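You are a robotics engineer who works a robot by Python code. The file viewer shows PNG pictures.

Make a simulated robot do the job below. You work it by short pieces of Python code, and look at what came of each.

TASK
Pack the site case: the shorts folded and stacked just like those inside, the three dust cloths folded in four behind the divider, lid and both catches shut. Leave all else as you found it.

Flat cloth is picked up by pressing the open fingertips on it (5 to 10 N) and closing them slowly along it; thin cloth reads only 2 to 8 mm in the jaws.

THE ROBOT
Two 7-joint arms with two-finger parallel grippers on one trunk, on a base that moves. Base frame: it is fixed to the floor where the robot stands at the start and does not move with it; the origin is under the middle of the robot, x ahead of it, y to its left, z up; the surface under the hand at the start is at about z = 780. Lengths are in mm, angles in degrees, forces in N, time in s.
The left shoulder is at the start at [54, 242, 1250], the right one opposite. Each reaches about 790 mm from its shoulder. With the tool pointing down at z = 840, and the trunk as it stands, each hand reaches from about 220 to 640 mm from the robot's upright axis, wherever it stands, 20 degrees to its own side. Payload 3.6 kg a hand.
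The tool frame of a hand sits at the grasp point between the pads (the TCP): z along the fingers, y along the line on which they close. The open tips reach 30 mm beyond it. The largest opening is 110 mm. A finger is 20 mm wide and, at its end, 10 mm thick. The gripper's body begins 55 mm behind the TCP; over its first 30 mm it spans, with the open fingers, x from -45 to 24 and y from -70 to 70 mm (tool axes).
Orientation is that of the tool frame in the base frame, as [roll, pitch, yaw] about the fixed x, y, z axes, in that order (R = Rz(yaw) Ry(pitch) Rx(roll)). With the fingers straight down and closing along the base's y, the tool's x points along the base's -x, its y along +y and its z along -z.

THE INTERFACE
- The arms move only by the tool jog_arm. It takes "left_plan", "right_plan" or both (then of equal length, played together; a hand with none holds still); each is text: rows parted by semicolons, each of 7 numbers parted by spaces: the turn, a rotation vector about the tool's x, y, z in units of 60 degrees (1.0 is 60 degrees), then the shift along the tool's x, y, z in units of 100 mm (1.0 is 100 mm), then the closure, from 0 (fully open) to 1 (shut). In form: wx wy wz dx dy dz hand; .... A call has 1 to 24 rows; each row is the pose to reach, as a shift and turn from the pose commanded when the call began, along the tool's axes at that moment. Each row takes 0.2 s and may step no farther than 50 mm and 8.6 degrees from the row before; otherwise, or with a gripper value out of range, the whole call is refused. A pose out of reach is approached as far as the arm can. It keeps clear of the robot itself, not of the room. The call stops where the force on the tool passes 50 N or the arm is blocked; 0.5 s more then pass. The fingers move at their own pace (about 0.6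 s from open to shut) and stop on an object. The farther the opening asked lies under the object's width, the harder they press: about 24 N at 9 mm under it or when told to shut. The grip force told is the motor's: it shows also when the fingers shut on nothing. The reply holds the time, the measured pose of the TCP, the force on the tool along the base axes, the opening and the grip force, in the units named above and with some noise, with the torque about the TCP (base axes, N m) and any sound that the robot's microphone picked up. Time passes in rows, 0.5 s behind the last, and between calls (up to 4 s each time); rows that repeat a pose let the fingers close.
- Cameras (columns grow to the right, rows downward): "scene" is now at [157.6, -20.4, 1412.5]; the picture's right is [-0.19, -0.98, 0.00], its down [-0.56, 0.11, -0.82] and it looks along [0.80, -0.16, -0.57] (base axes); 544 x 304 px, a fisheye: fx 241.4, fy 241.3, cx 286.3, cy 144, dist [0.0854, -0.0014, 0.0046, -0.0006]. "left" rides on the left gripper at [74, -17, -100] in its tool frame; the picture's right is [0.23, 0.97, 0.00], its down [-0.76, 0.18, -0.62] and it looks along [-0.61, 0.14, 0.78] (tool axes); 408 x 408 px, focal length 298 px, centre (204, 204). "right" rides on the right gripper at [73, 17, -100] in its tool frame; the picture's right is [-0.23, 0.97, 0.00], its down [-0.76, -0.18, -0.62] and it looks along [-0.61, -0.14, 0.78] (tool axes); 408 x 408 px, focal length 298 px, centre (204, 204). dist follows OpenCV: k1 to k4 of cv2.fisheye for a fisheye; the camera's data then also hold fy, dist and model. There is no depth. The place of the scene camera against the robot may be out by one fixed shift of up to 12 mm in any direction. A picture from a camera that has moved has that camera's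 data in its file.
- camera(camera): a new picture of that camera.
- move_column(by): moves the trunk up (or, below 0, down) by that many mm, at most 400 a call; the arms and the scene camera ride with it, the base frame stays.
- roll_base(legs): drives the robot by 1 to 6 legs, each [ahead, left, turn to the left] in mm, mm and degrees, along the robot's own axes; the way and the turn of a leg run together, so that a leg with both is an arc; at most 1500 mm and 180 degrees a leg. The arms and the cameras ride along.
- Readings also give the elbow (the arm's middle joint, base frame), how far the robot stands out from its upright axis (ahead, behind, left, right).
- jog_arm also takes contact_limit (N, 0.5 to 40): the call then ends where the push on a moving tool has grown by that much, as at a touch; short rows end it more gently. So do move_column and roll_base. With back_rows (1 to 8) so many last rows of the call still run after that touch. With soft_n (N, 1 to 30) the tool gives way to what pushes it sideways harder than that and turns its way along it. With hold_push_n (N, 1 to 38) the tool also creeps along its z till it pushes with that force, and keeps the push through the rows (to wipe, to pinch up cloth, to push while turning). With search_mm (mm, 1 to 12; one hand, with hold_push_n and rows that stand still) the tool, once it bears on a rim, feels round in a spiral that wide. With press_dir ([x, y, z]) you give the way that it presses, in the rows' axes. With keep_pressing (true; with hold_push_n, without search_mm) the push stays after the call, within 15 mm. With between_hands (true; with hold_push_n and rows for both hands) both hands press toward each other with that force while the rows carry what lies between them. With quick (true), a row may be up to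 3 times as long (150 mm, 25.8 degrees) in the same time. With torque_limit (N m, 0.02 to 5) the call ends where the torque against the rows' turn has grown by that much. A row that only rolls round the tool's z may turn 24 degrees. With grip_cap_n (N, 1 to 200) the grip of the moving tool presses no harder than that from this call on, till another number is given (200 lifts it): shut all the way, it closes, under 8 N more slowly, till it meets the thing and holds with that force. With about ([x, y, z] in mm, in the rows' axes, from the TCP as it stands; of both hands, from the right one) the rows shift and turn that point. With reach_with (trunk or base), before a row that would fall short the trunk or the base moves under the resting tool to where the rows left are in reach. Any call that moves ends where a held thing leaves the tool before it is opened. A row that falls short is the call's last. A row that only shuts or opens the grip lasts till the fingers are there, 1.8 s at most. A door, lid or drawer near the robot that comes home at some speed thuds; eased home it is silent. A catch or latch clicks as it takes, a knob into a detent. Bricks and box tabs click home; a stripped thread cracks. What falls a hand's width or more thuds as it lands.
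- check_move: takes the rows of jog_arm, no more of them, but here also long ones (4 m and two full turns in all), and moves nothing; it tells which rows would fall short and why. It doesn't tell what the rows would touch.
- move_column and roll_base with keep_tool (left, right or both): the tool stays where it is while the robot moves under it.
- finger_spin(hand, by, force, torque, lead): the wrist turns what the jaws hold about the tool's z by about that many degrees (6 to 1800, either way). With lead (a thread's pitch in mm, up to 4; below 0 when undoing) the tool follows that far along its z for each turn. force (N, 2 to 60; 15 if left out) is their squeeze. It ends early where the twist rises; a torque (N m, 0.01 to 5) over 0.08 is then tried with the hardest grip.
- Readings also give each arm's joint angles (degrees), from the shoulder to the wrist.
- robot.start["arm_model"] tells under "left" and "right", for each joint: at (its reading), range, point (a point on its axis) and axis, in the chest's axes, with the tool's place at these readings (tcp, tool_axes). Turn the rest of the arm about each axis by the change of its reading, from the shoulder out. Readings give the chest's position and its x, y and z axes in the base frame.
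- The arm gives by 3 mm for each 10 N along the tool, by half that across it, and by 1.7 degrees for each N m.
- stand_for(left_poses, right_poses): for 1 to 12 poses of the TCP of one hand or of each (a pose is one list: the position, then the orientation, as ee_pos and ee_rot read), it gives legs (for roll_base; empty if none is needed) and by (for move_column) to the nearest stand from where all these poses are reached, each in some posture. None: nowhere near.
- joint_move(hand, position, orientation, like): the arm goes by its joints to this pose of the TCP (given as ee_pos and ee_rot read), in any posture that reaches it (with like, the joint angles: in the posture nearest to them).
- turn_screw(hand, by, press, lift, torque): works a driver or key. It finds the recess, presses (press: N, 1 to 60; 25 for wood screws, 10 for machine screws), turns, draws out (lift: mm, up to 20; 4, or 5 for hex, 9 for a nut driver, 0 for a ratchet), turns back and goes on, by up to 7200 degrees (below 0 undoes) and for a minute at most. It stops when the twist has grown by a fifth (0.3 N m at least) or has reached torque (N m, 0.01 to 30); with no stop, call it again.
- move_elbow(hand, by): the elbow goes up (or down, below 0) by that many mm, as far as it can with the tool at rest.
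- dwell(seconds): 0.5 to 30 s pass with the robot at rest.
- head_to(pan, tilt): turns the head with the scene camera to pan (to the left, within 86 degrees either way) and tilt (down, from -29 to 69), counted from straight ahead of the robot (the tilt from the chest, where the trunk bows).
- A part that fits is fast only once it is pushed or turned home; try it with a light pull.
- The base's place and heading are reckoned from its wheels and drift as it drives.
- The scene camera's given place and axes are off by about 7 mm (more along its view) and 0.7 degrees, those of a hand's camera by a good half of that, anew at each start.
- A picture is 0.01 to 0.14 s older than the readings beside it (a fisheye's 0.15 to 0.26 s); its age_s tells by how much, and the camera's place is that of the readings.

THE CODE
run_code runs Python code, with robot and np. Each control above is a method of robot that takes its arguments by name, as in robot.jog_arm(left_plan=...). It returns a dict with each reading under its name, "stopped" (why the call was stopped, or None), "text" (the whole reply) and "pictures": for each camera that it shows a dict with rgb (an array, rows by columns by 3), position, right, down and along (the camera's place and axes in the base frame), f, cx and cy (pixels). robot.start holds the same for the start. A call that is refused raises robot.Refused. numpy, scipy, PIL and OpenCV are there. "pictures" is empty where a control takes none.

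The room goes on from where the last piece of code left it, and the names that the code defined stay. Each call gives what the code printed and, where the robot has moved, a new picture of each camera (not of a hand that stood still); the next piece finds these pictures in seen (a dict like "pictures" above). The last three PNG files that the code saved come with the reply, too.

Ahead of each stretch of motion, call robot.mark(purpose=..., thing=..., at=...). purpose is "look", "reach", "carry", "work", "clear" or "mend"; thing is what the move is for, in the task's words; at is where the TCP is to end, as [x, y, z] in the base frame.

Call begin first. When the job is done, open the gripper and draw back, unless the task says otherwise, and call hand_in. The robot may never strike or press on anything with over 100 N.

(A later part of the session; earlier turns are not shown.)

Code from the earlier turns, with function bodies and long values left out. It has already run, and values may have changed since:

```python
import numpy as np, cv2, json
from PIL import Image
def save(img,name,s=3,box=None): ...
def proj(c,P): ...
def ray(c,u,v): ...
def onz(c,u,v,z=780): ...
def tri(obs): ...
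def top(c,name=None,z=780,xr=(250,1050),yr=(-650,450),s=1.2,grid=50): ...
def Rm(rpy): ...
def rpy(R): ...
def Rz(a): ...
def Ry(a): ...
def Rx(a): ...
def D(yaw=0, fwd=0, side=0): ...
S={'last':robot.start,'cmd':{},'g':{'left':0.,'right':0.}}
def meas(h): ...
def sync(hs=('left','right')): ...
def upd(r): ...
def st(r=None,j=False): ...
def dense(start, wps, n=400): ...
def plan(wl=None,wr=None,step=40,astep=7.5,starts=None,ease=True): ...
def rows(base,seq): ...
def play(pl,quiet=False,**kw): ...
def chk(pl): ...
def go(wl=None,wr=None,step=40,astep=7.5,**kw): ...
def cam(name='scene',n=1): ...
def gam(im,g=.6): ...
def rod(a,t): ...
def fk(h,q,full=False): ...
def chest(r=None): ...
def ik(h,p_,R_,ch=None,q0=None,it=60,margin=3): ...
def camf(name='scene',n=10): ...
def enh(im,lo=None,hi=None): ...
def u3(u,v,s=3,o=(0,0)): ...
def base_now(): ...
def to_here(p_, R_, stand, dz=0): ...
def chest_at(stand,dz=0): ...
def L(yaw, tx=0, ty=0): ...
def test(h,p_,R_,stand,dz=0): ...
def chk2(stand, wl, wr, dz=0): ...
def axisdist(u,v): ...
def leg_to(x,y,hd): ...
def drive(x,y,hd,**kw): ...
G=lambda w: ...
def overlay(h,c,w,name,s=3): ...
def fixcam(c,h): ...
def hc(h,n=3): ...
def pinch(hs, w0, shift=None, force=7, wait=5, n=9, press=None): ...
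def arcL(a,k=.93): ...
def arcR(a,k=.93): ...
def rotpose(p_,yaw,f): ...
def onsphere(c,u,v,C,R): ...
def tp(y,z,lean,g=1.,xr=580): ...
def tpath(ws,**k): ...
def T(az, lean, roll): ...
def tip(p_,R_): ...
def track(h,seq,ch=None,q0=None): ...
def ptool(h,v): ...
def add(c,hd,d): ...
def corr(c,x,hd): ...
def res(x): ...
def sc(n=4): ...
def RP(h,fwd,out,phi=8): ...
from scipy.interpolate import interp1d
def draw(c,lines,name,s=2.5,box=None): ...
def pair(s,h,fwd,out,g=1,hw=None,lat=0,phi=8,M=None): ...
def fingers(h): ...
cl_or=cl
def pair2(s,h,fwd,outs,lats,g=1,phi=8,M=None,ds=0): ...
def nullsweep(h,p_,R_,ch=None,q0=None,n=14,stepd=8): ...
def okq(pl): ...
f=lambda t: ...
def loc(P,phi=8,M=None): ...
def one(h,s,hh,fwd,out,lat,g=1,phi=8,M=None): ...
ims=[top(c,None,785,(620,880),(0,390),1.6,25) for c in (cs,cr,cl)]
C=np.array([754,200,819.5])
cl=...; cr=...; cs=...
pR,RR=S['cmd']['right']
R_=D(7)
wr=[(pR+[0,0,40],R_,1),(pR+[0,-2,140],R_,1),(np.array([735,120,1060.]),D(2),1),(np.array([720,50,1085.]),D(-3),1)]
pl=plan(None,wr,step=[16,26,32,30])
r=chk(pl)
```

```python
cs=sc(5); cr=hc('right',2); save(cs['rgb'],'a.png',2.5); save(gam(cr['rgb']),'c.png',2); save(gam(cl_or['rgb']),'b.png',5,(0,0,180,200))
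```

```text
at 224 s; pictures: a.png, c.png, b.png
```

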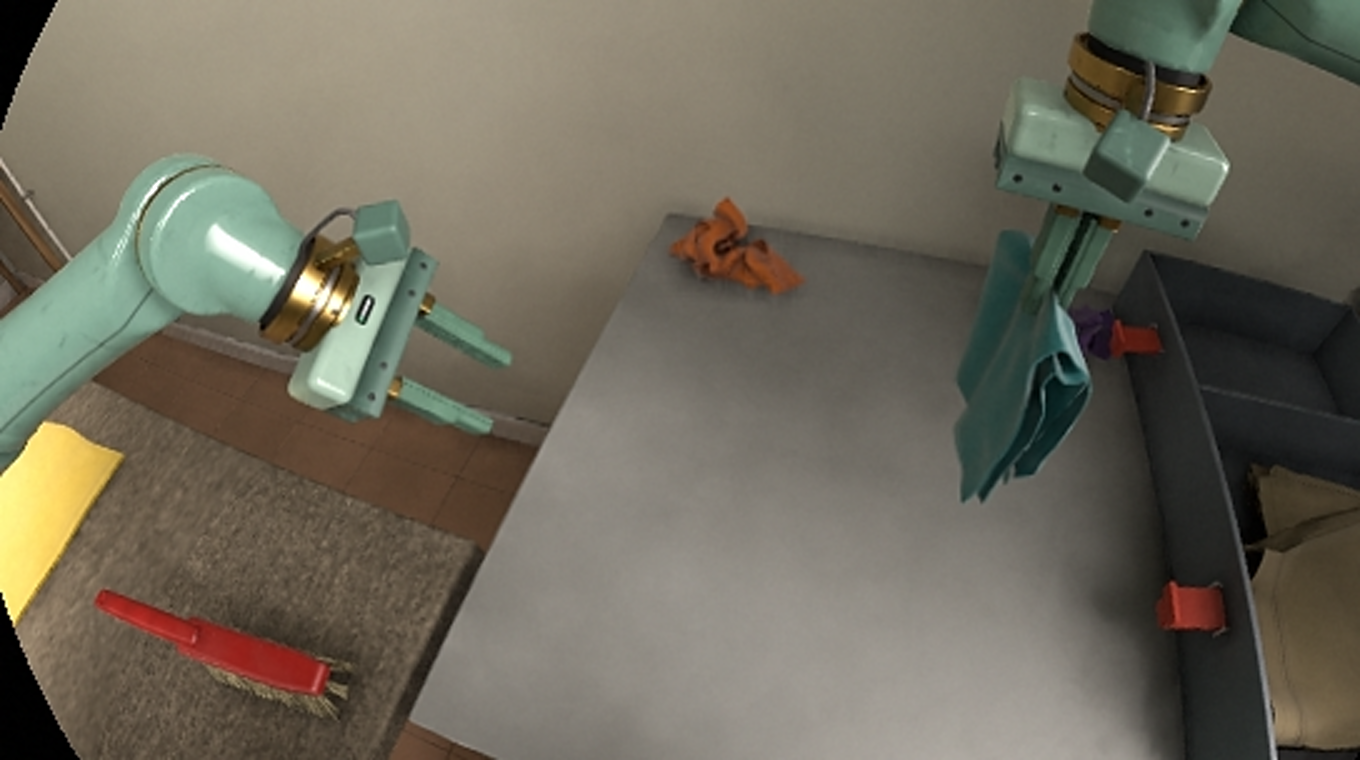

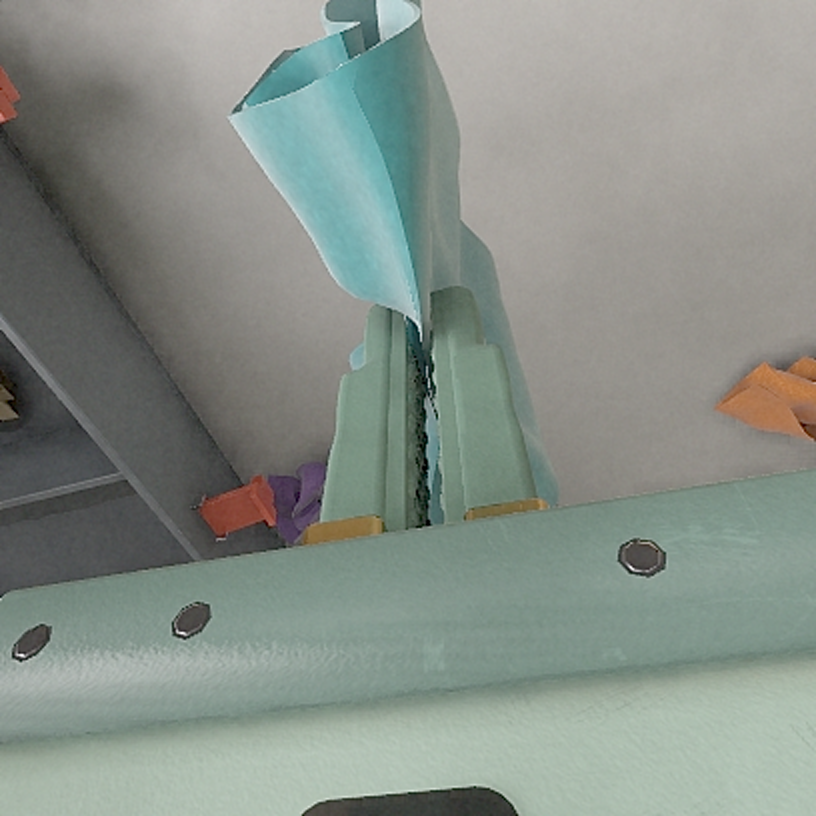

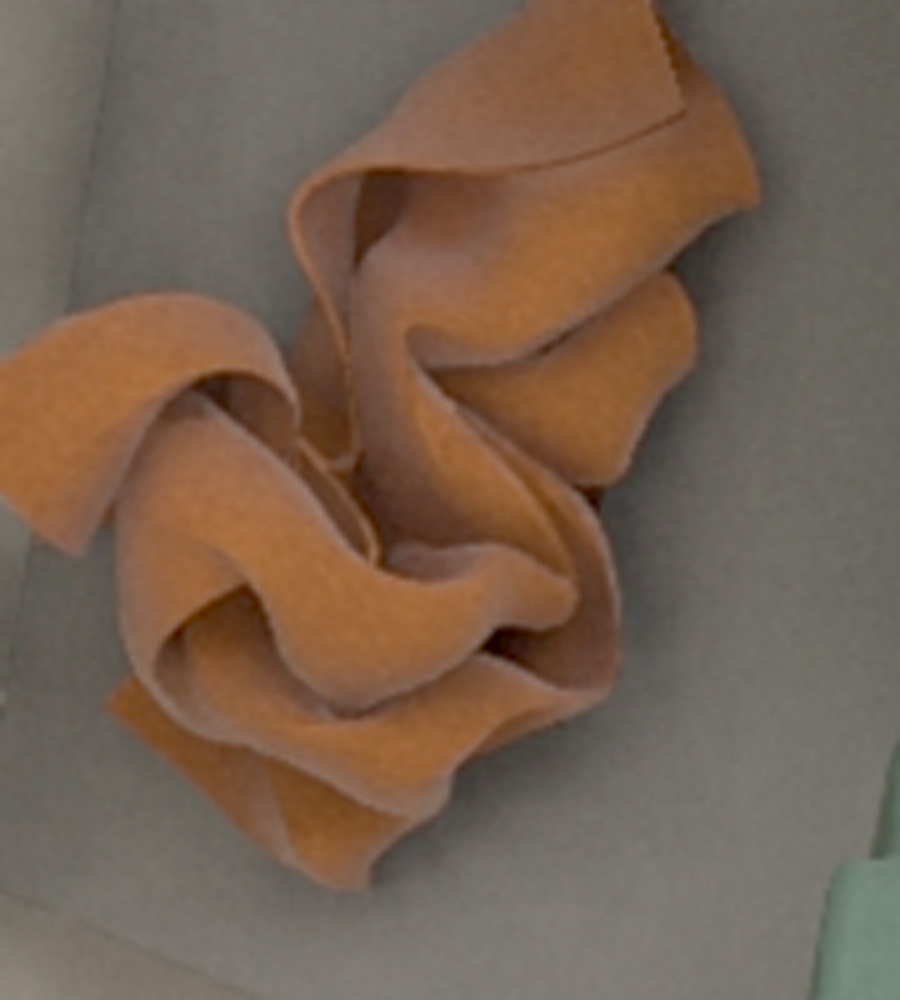

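```python
save(gam(cs['rgb']),'a.png',8,(360,70,460,215)); save(gam(cs['rgb']),'b.png',14,(262,72,328,125))
# orange corners
o1=tri([(cl_or,*u3(683,110,5)),(cs,*u3(783,272,2.5))]); print(o1)
for z in (790,800,810,830,850): print(z,onz(cl_or,*u3(683,110,5),z).round(),onz(cl_or,*u3(80,555,5),z).round(),onz(cl_or,*u3(108,707,5),z).round(),onz(cl_or,*u3(758,207,5),z).round())
st()
```

```text
(array([964.55853718, 253.94979095, 827.24741979]), [array([-2.5, -6.3]), array([-1.2,  0.7])])
790 [982. 249. 790.] [1085.  361.  790.] [1072.  389.  790.] [964. 260. 790.]
800 [977. 251. 800.] [1075.  359.  800.] [1063.  386.  800.] [959. 262. 800.]
810 [971. 253. 810.] [1066.  358.  810.] [1054.  383.  810.] [954. 264. 810.]
830 [960. 258. 830.] [1047.  354.  830.] [1036.  377.  830.] [944. 268. 830.]
850 [949. 263. 850.] [1028.  351.  850.] [1018.  372.  850.] [934. 272. 850.]
t 222.6 stopped: None
  left [610.0, 410.5, 985.8] [-162.5, -30.7, -91.3] F [0.8, -0.3, -0.8] w 41.0 gf 0.0 
  right [719.4, 49.5, 1082.0] [-179.7, -0.3, 176.8] F [-0.2, 0.2, 0.0] w 4.6 gf 24.5
at 224 s; pictures: a.png, b.png
```

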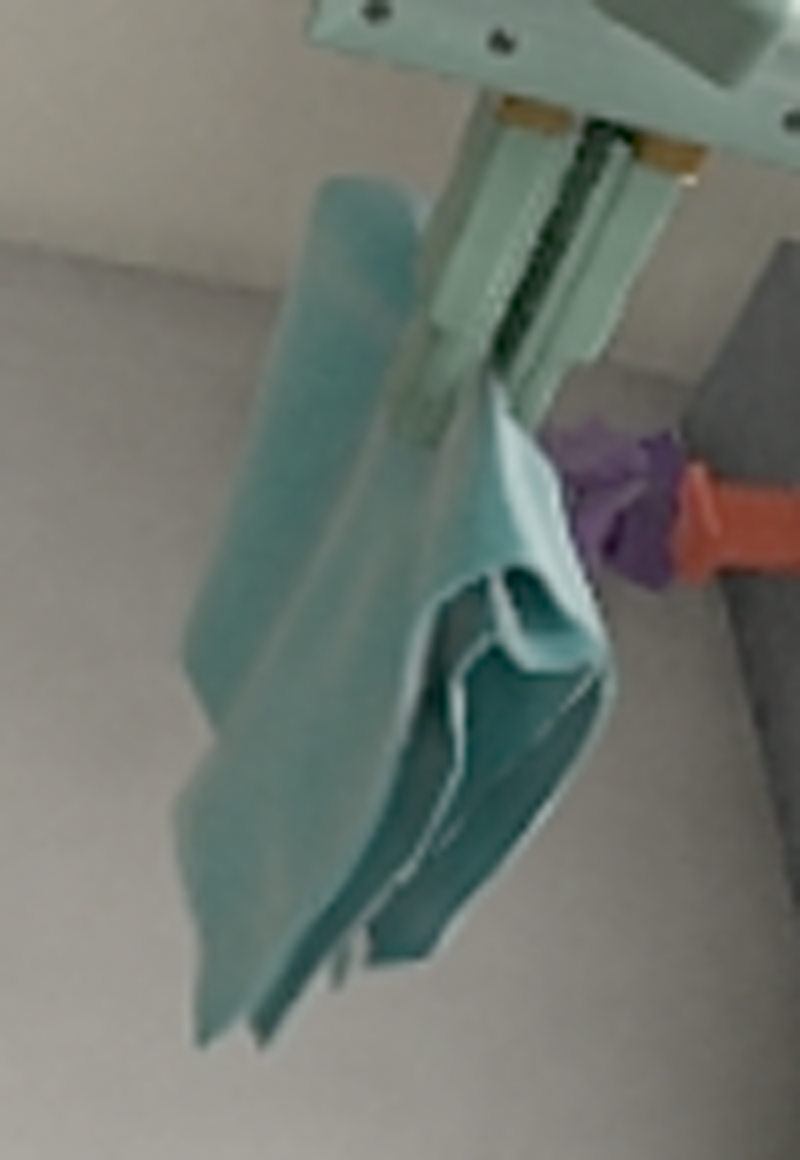

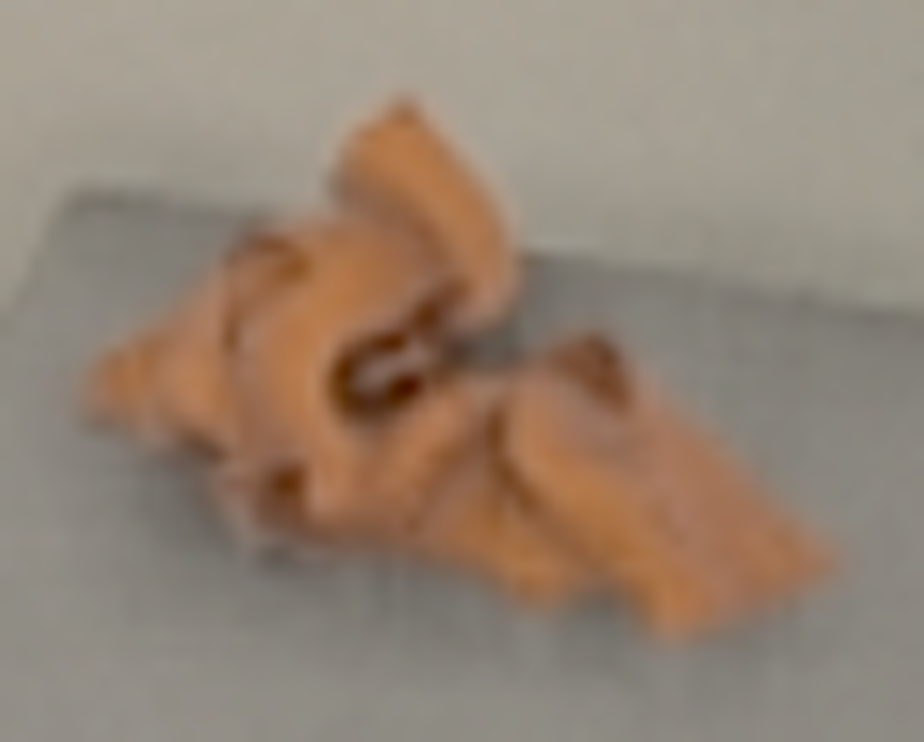

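```python
print(S['last']['stands out'],S['last']['left_elbow'],S['last']['right_elbow'])
for sp in ((335,180),(405,100),(345,150)):
    print(sp,tri([(cl_or,*u3(80,555,5)),(cs,*u3(*sp,14,(262,72)))]))
print('arc',tri([(cl_or,*u3(295,410,5)),(cs,*u3(465,290,14,(262,72)))]))
print('near corner',tri([(cl_or,*u3(758,207,5)),(cs,*u3(672,640,14,(262,72))),(cr,*u3(765,362,2))]))
print('tip',tri([(cs,*u3(843,566,14,(262,72))),(cr,*u3(714,407,2))]))
print(cl_or['position'])
save(gam(cr['rgb']),'c.png',12,(345,165,408,230))
```

```text
[530.0, 300.0, 600.0, 470.0] [328.9, 680.0, 1094.1] [615.9, -220.1, 1260.9]
(335, 180) (array([1005.56944379,  347.04937128,  873.64442027]), [array([0.3, 1.3]), array([ 0.3, -0. ])])
(405, 100) (array([970.98921115, 331.16992735, 916.19025902]), [array([ -5.4, -17. ]), array([-3. ,  0.8])])
(345, 150) (array([990.00021751, 342.1065106 , 891.69194587]), [array([-1.1, -2. ]), array([-0.4,  0.2])])
arc (array([992.40290539, 316.50523957, 857.4311889 ]), [array([-1.4, -2.9]), array([-0.6,  0.3])])
near corner (array([966.83248967, 258.48124062, 791.55292579]), [array([-3.4, -3.1]), array([ 0.2, -0. ]), array([ 0.8, -2.5])])
tip (array([1027.32560949,  228.80395422,  770.05618821]), [array([0. , 0.1]), array([0.1, 0.1])])
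[ 833.18967638  313.45205868 1057.18818272]
at 224 s; pictures: c.png
```

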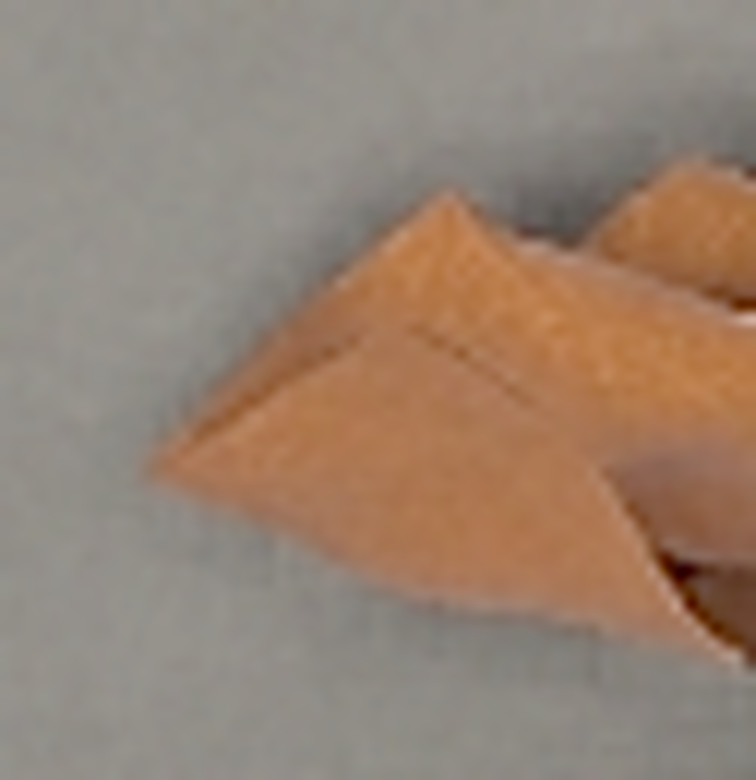

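```python
robot.mark(purpose='reach',thing='dust cloth (orange)',at=[725,119,986])
drive(250,115,-28)
cs=sc(5); cl=hc('left',2); save(cs['rgb'],'a.png',2.5); save(gam(cl['rgb']),'b.png',2)
```

```text
base [250.8, 117.0, -27.1] [306.7, 88.6, 1166.8]
t 226.6 stopped: None
  left [725.6, 125.5, 985.9] [-162.5, -30.6, -126.8] F [1.0, -1.0, -1.0] w 41.0 gf 0.1 
  right [606.3, -231.8, 1081.9] [-179.6, -0.3, 141.5] F [-0.3, 0.1, -0.4] w 4.6 gf 24.0
at 227 s; pictures: scene, right, left, a.png, b.png
```

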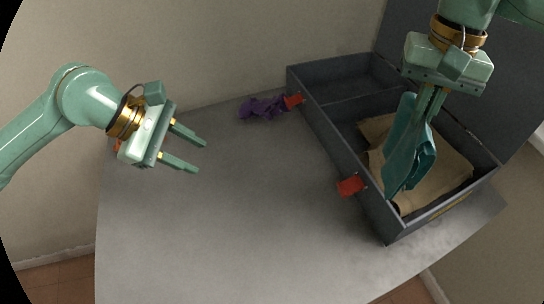

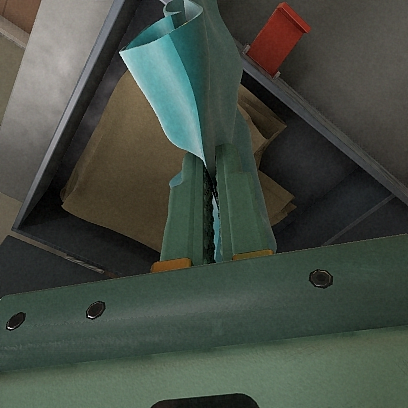

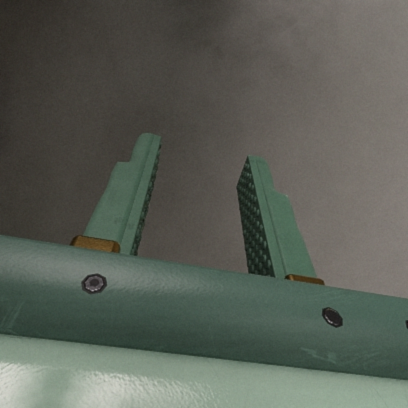

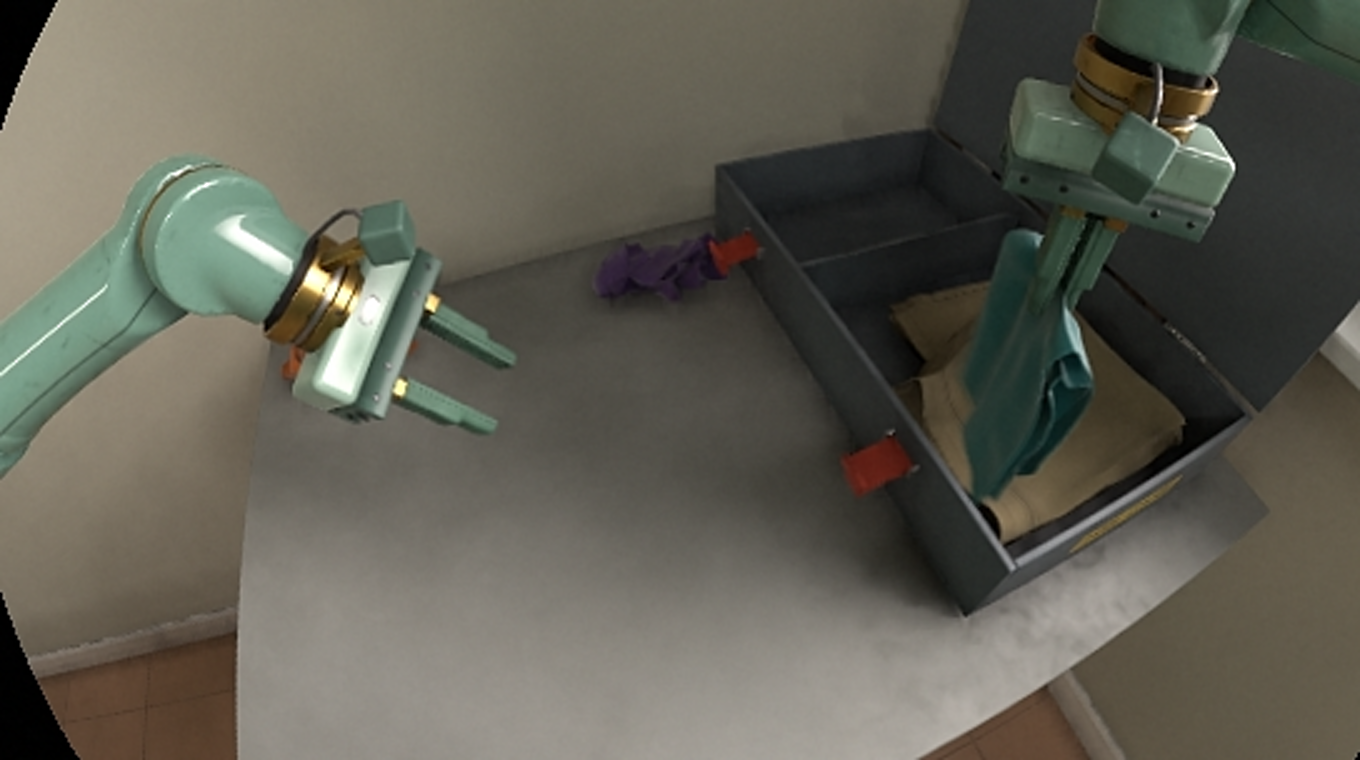

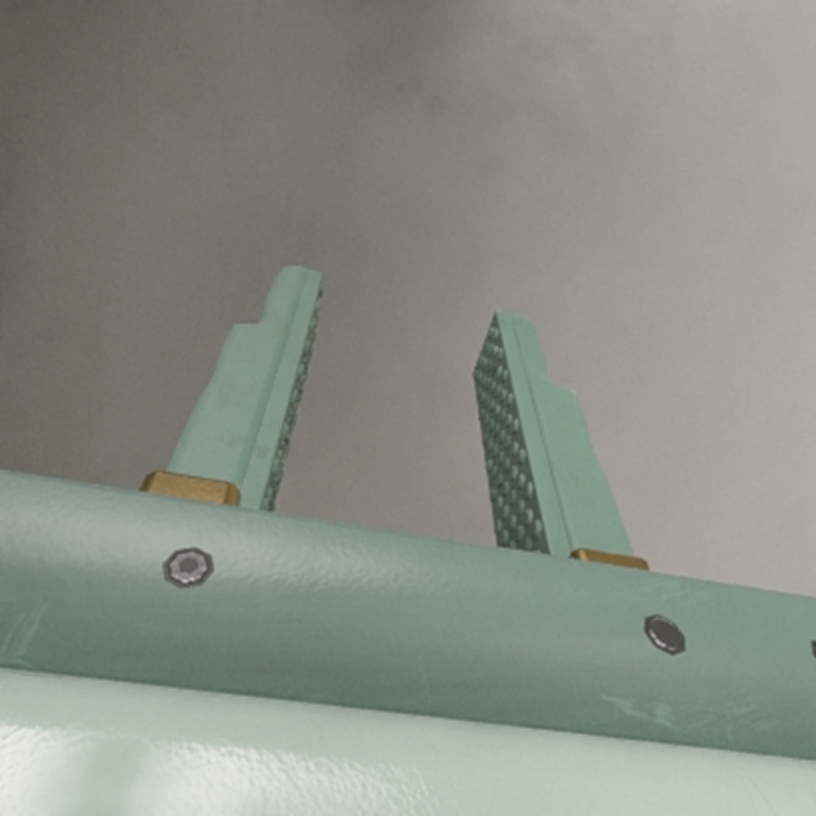

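```python
R1=L(75,-25,8); R2=L(85,-25,0)
w1=(tip([950,270,945],R1),R1,G(44)); w2=(tip([1010,345,925],R2),R2,G(44))
pl=plan([w1,w2],None,step=38); r=chk(pl)
if 'short' not in r['text']:
    robot.mark(purpose='reach',thing='dust cloth (orange)',at=w2[0].round().tolist())
    go([w1],None,step=40); c1=hc('left',3)
    save(gam(c1['rgb']),'b.png',2.4)
```

```text
11 rows: every row is in reach
t 230.6 stopped: None
  left [937.5, 275.5, 971.6] [-153.7, -1.3, -105.2] F [0.6, -0.4, -0.7] w 44.0 gf 0.0 
  right [606.4, -231.5, 1082.0] [-179.6, -0.3, 141.5] F [-0.4, 0.1, -0.3] w 4.6 gf 24.1
at 231 s; pictures: scene, left, b.png
```

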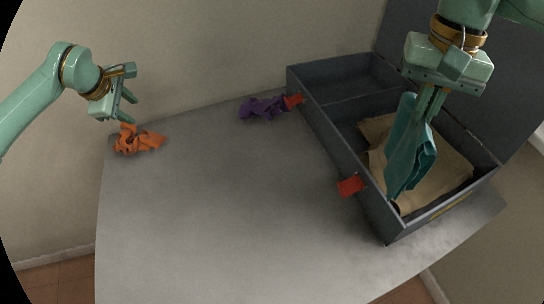

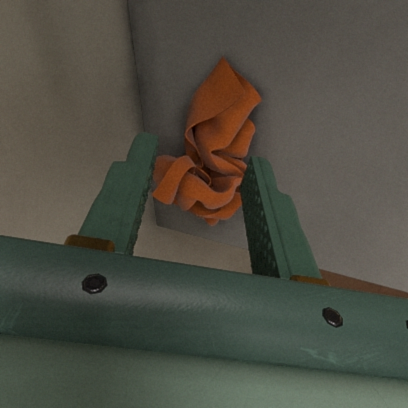

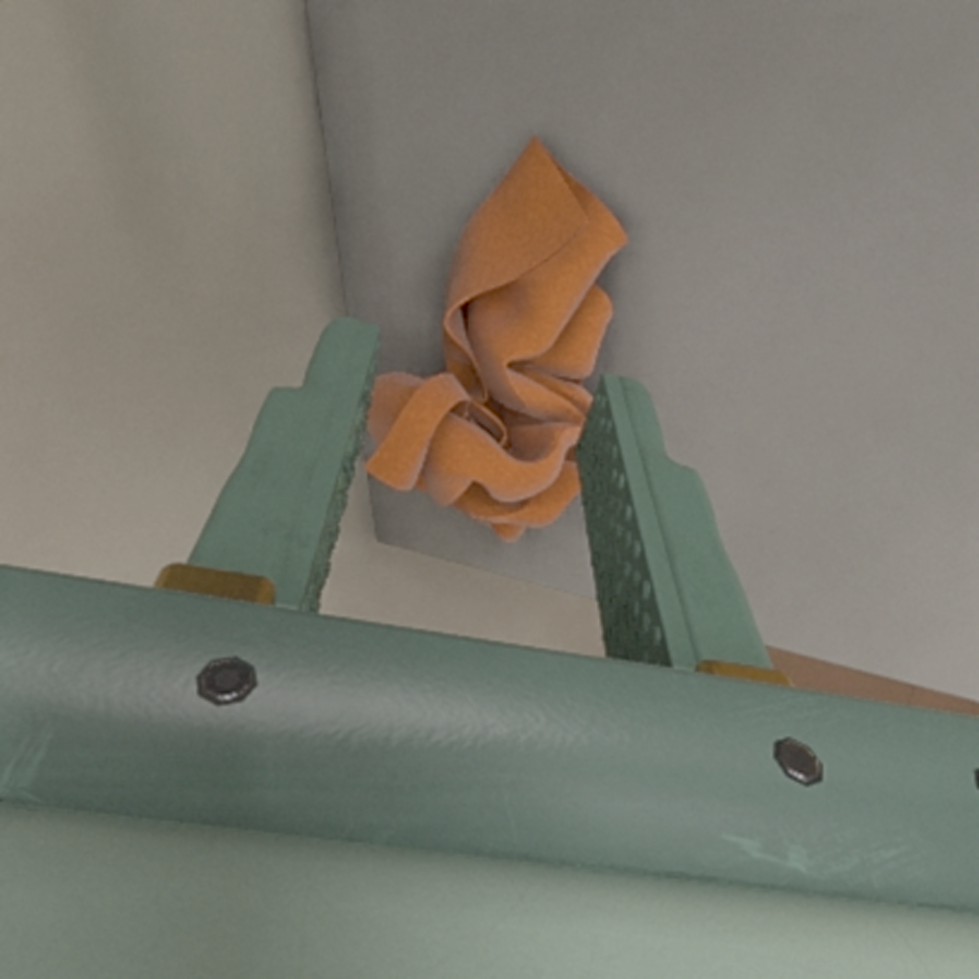

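```python
c1=hc('left',5); cs=sc(6)
save(gam(c1['rgb']),'b.png',6.5,(135,50,280,235)); save(gam(cs['rgb']),'a.png',14,(105,112,175,165))
print(c1['position'])
```

```text
[ 889.84859077  213.22774031 1069.4857318 ]
at 231 s; pictures: b.png, a.png
```

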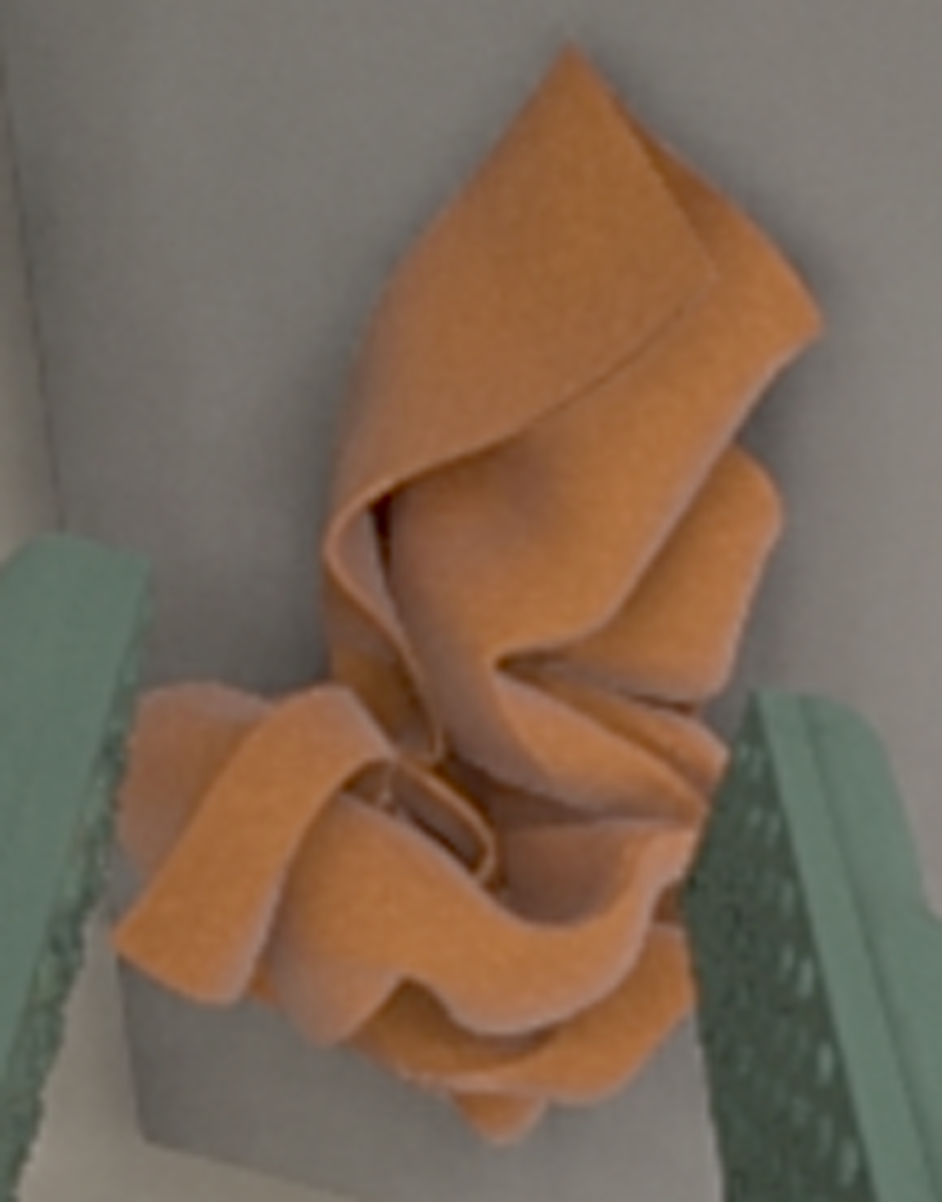

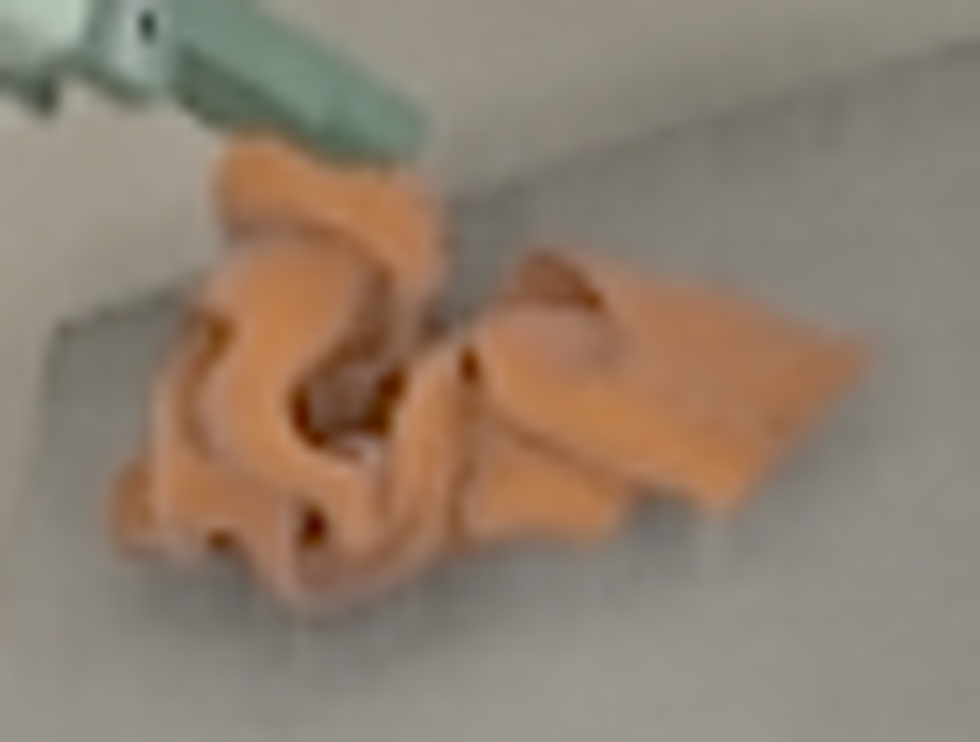

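```python
o1=(135,50); os_=(105,112)
def P1(u,v): return (c1,*u3(u,v,6.5,o1))
def PS(u,v): return (cs,*u3(u,v,14,os_))
def PO(u,v): return (cl_or,*u3(u,v,5))
print('near corner',tri([P1(822,322),PS(720,510)]),tri([P1(822,322),PO(758,207)]))
print('tip',tri([P1(570,38),PS(880,350)]))
print('flap corner',tri([P1(718,275),PO(683,110)]))
print('fold end',tri([P1(235,1000),PS(218,205)]),tri([P1(235,1000),PO(80,555)]))
print('corner',tri([P1(113,942),PS(245,135)]))
print('arc',tri([P1(395,760),PS(395,275)]),tri([P1(395,760),PO(295,410)]))
print('tunnel',tri([P1(380,490),PS(550,255)]),tri([P1(380,490),PO(360,170)]))
```

```text
near corner (array([960.06481871, 270.68020453, 797.07028618]), [array([0.5, 3.6]), array([ 1. , -0.4])]) (array([956.09296215, 264.2873298 , 809.1975258 ]), [array([ 1.9, -1. ]), array([-2.1,  0.4])])
tip (array([999.17640697, 235.99199132, 795.03388141]), [array([0.8, 2.5]), array([ 0.6, -0.4])])
flap corner (array([966.37599315, 257.06752604, 821.83200182]), [array([ 2.3, -1.2]), array([-2.6,  0.4])])
fold end (array([1024.23442247,  363.65171632,  860.34967625]), [array([-1.2,  5.5]), array([1.8, 0.3])]) (array([1014.03573807,  348.6620116 ,  868.90216451]), [array([ 2.7, -1.7]), array([-4.6,  0.5])])
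corner (array([1044.1449671 ,  358.5305983 ,  861.91945893]), [array([-1.1,  6.2]), array([2. , 0.2])])
arc (array([1002.28689665,  325.36645936,  847.30218041]), [array([-0.1,  5.1]), array([ 1.5, -0.1])]) (array([1000.43106202,  319.07700652,  847.525065  ]), [array([ 1.5, -0.9]), array([-2.3,  0.3])])
tunnel (array([1006.67718959,  291.6665358 ,  839.09699901]), [array([1.3, 7.1]), array([ 1.9, -0.6])]) (array([1004.02294836,  283.26736769,  841.47976596]), [array([ 2.7, -1.5]), array([-3.7,  0.2])])
at 231 s; pictures: none, as the robot has not moved
```

```python
K=np.array([1038,355,862.])
good=[]
for az in (-45,-55,-65,-75):
  for ln in (45,55):
    R_=T(az,ln,90); a=R_[:,2]
    w=[(tip(K-55*a+[-5,0,22],R_),R_,G(30)),(tip(K-30*a,R_),R_,G(30)),(tip(K+15*a,R_),R_,G(30))]
    pl=plan(w,None,step=30); print(az,ln,okq(pl)[1][:120], test('left',*w[-1][:2],(250.8,117,-27.1)))
```

```text
-45 45 every row is in reach e0/0 reach 550 q[70, 71, -80, 60, -62, 41, -156] wrist[412, 615, -92] elbow[666, 498, 1105]
-45 55 every row is in reach e0/0 reach 548 q[51, 71, -57, 60, -51, 37, -169] wrist[395, 621, -123] elbow[649, 507, 1079]
-55 45 every row is in reach e0/0 reach 572 q[97, 64, -129, 48, -18, 50, 169] wrist[422, 638, -91] elbow[697, 464, 1139]
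-55 55 left hand would fall short: row 8, 9, 10, 11 (row 8: joint 7 at its end (1 is at the shoulder); short by 14.0 mm and 2.0 e0/0 reach 575 q[63, 67, -73, 46, -42, 54, 169] wrist[407, 649, -121] elbow[671, 483, 1083]
-65 45 left hand would fall short: row 8, 9, 10, 11, 12 (row 8: joint 7 at its end (1 is at the shoulder); short by 9.0 mm and  e0/0 reach 596 q[71, 57, -69, 29, -69, 77, 163] wrist[435, 659, -88] elbow[701, 438, 1082]
-65 55 left hand would fall short: row 8, 9, 10, 11, 12 (row 8: joint 7 at its end (1 is at the shoulder); short by 14.0 mm and e0/0 reach 602 q[69, 54, -67, 18, -59, 83, 149] wrist[422, 673, -118] elbow[705, 421, 1068]
-75 45 left hand would fall short: row 8, 9, 10, 11, 12, 13 (row 8: joint 7 at its end (1 is at the shoulder); short by 12.0 mm e19/1 reach 598 q[73, 56, -69, 25, -74, 87, 151] wrist[438, 662, -77] elbow[707, 429, 1086]
-75 55 left hand would fall short: row 7, 8, 9, 10, 11, 12, 13 (row 7: joint 7 at its end (1 is at the shoulder); short by 5.0  e29/2 reach 598 q[67, 57, -60, 25, -68, 89, 146] wrist[423, 672, -99] elbow[699, 438, 1074]
at 231 s; pictures: scene
```

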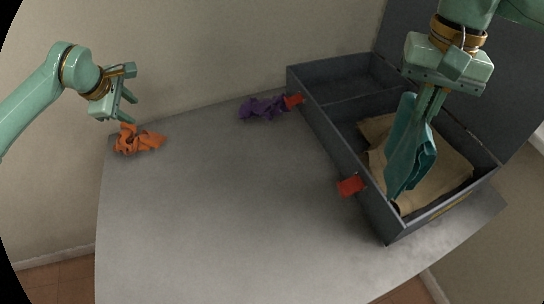

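```python
R_=T(-50,46,90); a=R_[:,2]
w=[(tip([975,335,945],T(-25,34,85)),T(-25,34,85),G(40)),(tip(K-55*a+[-5,0,18],R_),R_,G(34))]
pl=plan(w,None,step=32); r=chk(pl)
if 'short' not in r['text']:
    robot.mark(purpose='reach',thing='dust cloth (orange), raised corner',at=w[-1][0].round().tolist())
    play(pl); c2=hc('left',4); cs2=sc(5)
    save(gam(c2['rgb']),'b.png',3.5,(60,0,340,280)); save(gam(cs2['rgb']),'a.png',11,(85,95,175,165))
```

```text
7 rows: every row is in reach
t 232.4 stopped: None
  left [993.7, 402.3, 937.9] [-134.0, -0.1, -139.8] F [1.0, -1.3, -1.2] w 35.0 gf 0.1 
  right [606.4, -231.4, 1082.1] [-179.6, -0.2, 141.5] F [-0.3, -0.1, 0.1] w 4.6 gf 24.2
at 232 s; pictures: scene, left, b.png, a.png
```

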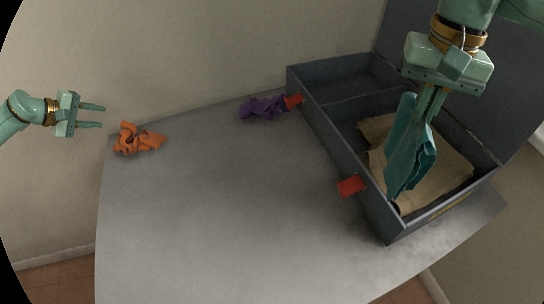

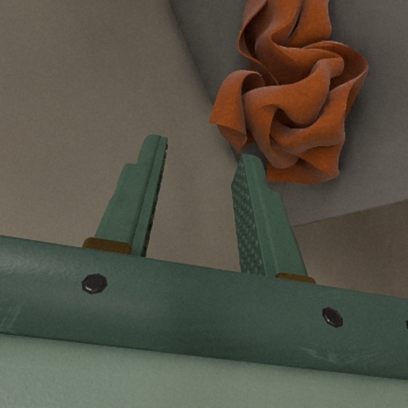

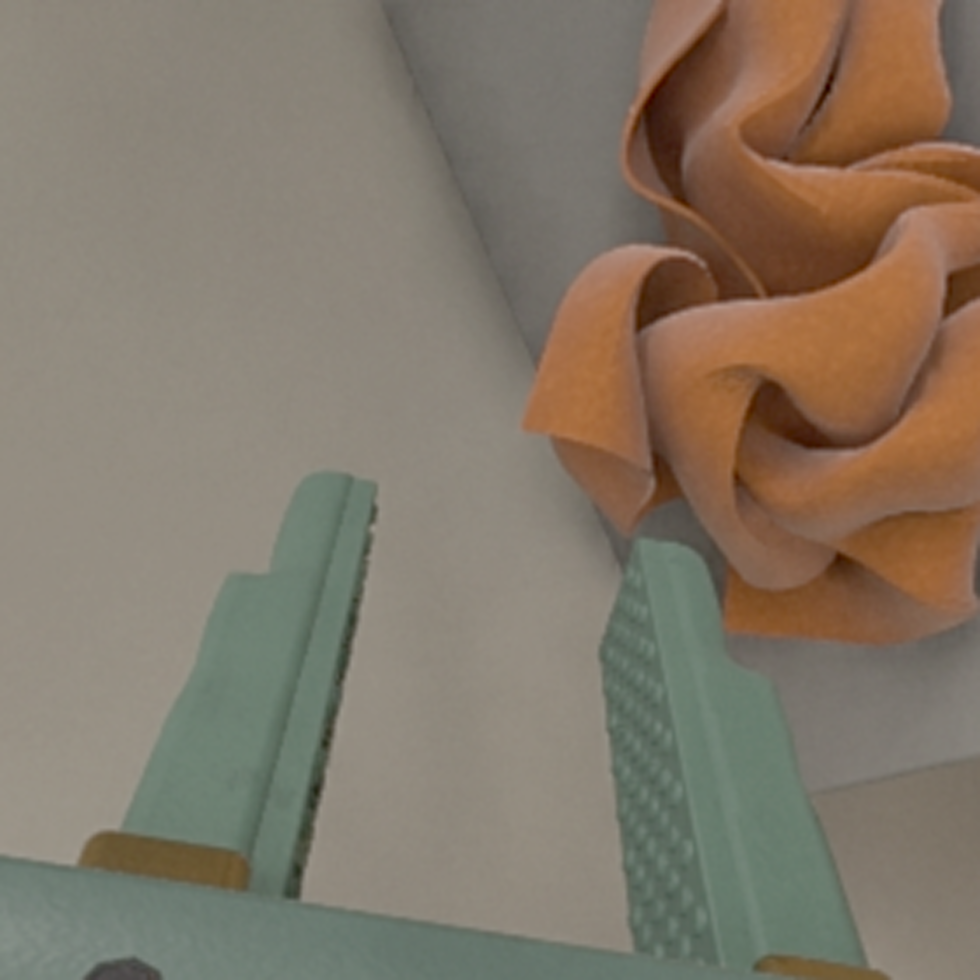

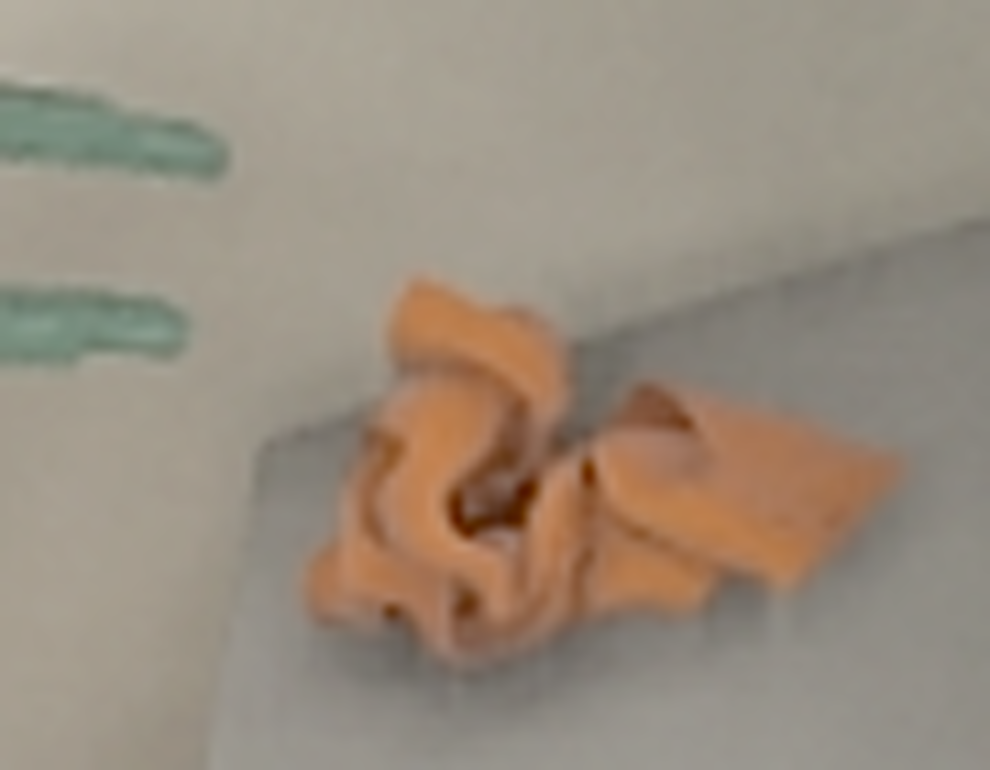

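```python
def P2(u,v): return (c2,*u3(u,v,3.5,(60,0)))
def PS2(u,v): return (cs2,*u3(u,v,11,(85,95)))
pL,RL=meas('left')
def show(n,o):
    P,e=tri(o); print(n,P.round(1),e,'tool',(RL.T@(P-pL)).round(1)); return P
Kc=show('corner',[P1(113,942),P2(523,431)])
show('corner s',[PS2(417,278),P2(523,431)])
Kf=show('foldend',[P1(238,1000),P2(650,473)])
show('arc',[P1(392,760),P2(706,262)])
show('tunnel',[P1(325,552),P2(622,160)])
def curve_match(ca,pa,cb,pb):
    pb=np.array(pb,float); tt=np.linspace(0,1,len(pb)); db=interp1d(tt,pb,axis=0)(np.linspace(0,1,120))
    for u,v in pa:
        e=[np.abs(np.array(tri([ca(u,v),cb(*q)])[1])).sum() for q in db]; i=int(np.argmin(e)); show((u,v),[ca(u,v),cb(*db[i])])
print('edge1'); curve_match(P2,[(536,380),(552,325),(580,272),(610,250)],P1,[(113,942),(170,865),(225,775),(255,725),(290,695),(330,685)])
print('edge2'); curve_match(P2,[(555,436),(590,446),(625,460)],P1,[(113,942),(150,975),(195,998),(238,1000)])
print(c2['position'],pL)
save(gam(c2['rgb']),'b.png',10,(195,60,285,165))
```

```text
corner [1045.9  354.2  857.9] [array([-0.7,  0.2]), array([ 0.8, -0.4])] tool [ -8.9   8.6 106.3]
corner s [1035.2  357.3  873.2] [array([-0.1,  0.7]), array([-3.1, -0. ])] tool [-2.8  4.1 88.9]
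foldend [1035.2  371.4  839. ] [array([ 0.2, -0.1]), array([-0.2,  0.2])] tool [-12.   36.1 104.9]
arc [1017.7  334.7  817.9] [array([-0.2,  0. ]), array([ 0.2, -0.1])] tool [ 25.1  39.8 131.7]
tunnel [1030.   303.9  814.5] [array([0., 0.]), array([-0.,  0.])] tool [ 35.5  20.3 156.7]
edge1
(536, 380) [1040.   346.4  856. ] [array([0.1, 0. ]), array([-0.1,  0. ])] tool [  0.5   8.5 109.1]
(552, 325) [1035.2  337.4  850.9] [array([ 0.1, -0. ]), array([-0.1,  0. ])] tool [ 10.1   9.6 115.4]
(580, 272) [1032.3  328.   839.9] [array([0.1, 0. ]), array([-0.1,  0. ])] tool [ 18.3  13.8 126.9]
(610, 250) [1031.4  323.9  828.8] [array([0., 0.]), array([-0.,  0.])] tool [ 21.6  20.1 136.4]
edge2
(555, 436) [1040.2  358.4  856.8] [array([0. , 0.1]), array([-0., -0.])] tool [ -7.3  14.2 102.1]
(590, 446) [1035.7  363.   853.1] [array([-0. ,  0.1]), array([-0., -0.])] tool [ -6.9  21.3 100. ]
(625, 460) [1034.6  367.7  845.7] [array([0. , 0.1]), array([-0., -0.])] tool [ -9.1  29.6 102.1]
[ 897.73981011  400.24696791 1018.85872785] [993.7 402.3 937.9]
at 232 s; pictures: b.png
```

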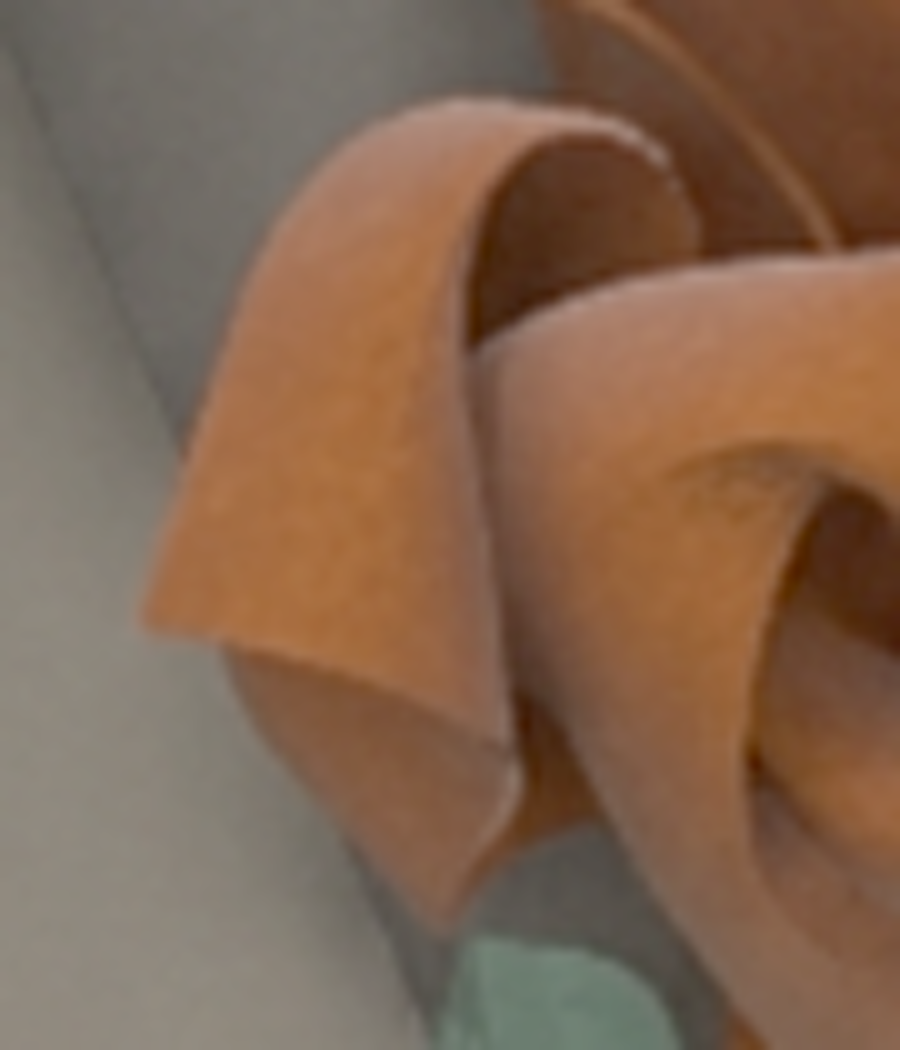

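```python
print([onz(*P2(u,v),780).round() for u,v in ((382,0),(500,290),(615,565))],[onz(*P1(u,v),780).round() for u,v in ((10,100),(60,520),(143,1137))])
show('lobe',[P1(300,880),P2(660,380)]); show('lobe2',[P1(400,978),P2(765,378)])
for ln in (6,10,14):
    R_=L(88,-ln,0); print(ln,test('left',tip([1040,351,838],R_),R_,(250.8,117,-27.1)))
R_=L(88,-10,0); a=R_[:,2]; Kt=np.array([1040.5,351,839.])
w=[(tip([1022,368,912],L(65,-20,16)),L(65,-20,16),G(36)),(tip(Kt-48*a,R_),R_,G(36)),(tip(Kt,R_),R_,G(36))]
pl=plan(w,None,step=[30,25,14]); r=chk(pl)
```

```text
[array([1108.,  201.,  780.]), array([1107.,  293.,  780.]), array([1104.,  381.,  780.])] [array([1106.,  247.,  780.]), array([1104.,  317.,  780.]), array([1099.,  454.,  780.])]
lobe [1029.9  353.4  829.1] [array([-1.1,  0.2]), array([ 1.3, -0.8])] tool [  3.7  36.1 119.2]
lobe2 [1008.4  364.7  831.4] [array([ 1.3, -0.1]), array([-1.8,  1.1])] tool [ 12.8  50.1 101.5]
6 e0/0 reach 595 q[88, 46, -94, 30, -109, 85, -106] wrist[523, 557, -23] elbow[734, 373, 1116]
10 e0/0 reach 580 q[88, 52, -93, 42, -112, 79, -97] wrist[511, 550, -27] elbow[725, 405, 1119]
14 e0/0 reach 566 q[87, 57, -92, 51, -114, 74, -89] wrist[498, 543, -33] elbow[716, 426, 1120]
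13 rows: every row is in reach
at 232 s; pictures: scene
```

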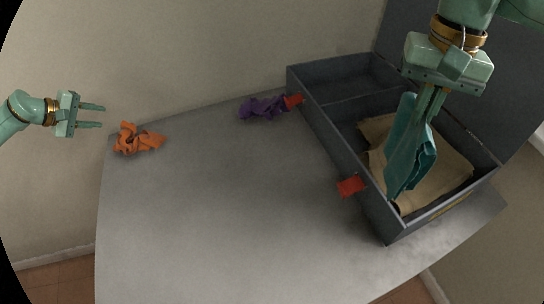

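```python
R_=L(88,-13,0); a=R_[:,2]; Kt=np.array([1040.5,351,839.])
w=[(tip([1020,368,908],L(65,-24,16)),L(65,-24,16),G(36)),(tip(Kt-36*a,R_),R_,G(36))]
pl=plan(w,None,step=[30,22]); r=chk(pl)
if 'short' not in r['text']:
    robot.mark(purpose='reach',thing='dust cloth (orange), raised corner',at=tip(Kt,R_).round().tolist())
    play(pl); c3=hc('left',4)
    draw(c3,[([Kc,Kf],(0,255,0))],'b.png',5,(120,60,300,240))
```

```text
9 rows: every row is in reach
t 234.6 stopped: None
  left [1026.3, 351.8, 903.1] [-167.0, 0.3, -91.9] F [0.2, -0.2, -0.4] w 35.0 gf 0.0 
  right [606.5, -231.6, 1082.0] [-179.6, -0.3, 141.5] F [0.2, -0.1, -0.4] w 4.6 gf 23.5
at 235 s; pictures: scene, left, b.png
```

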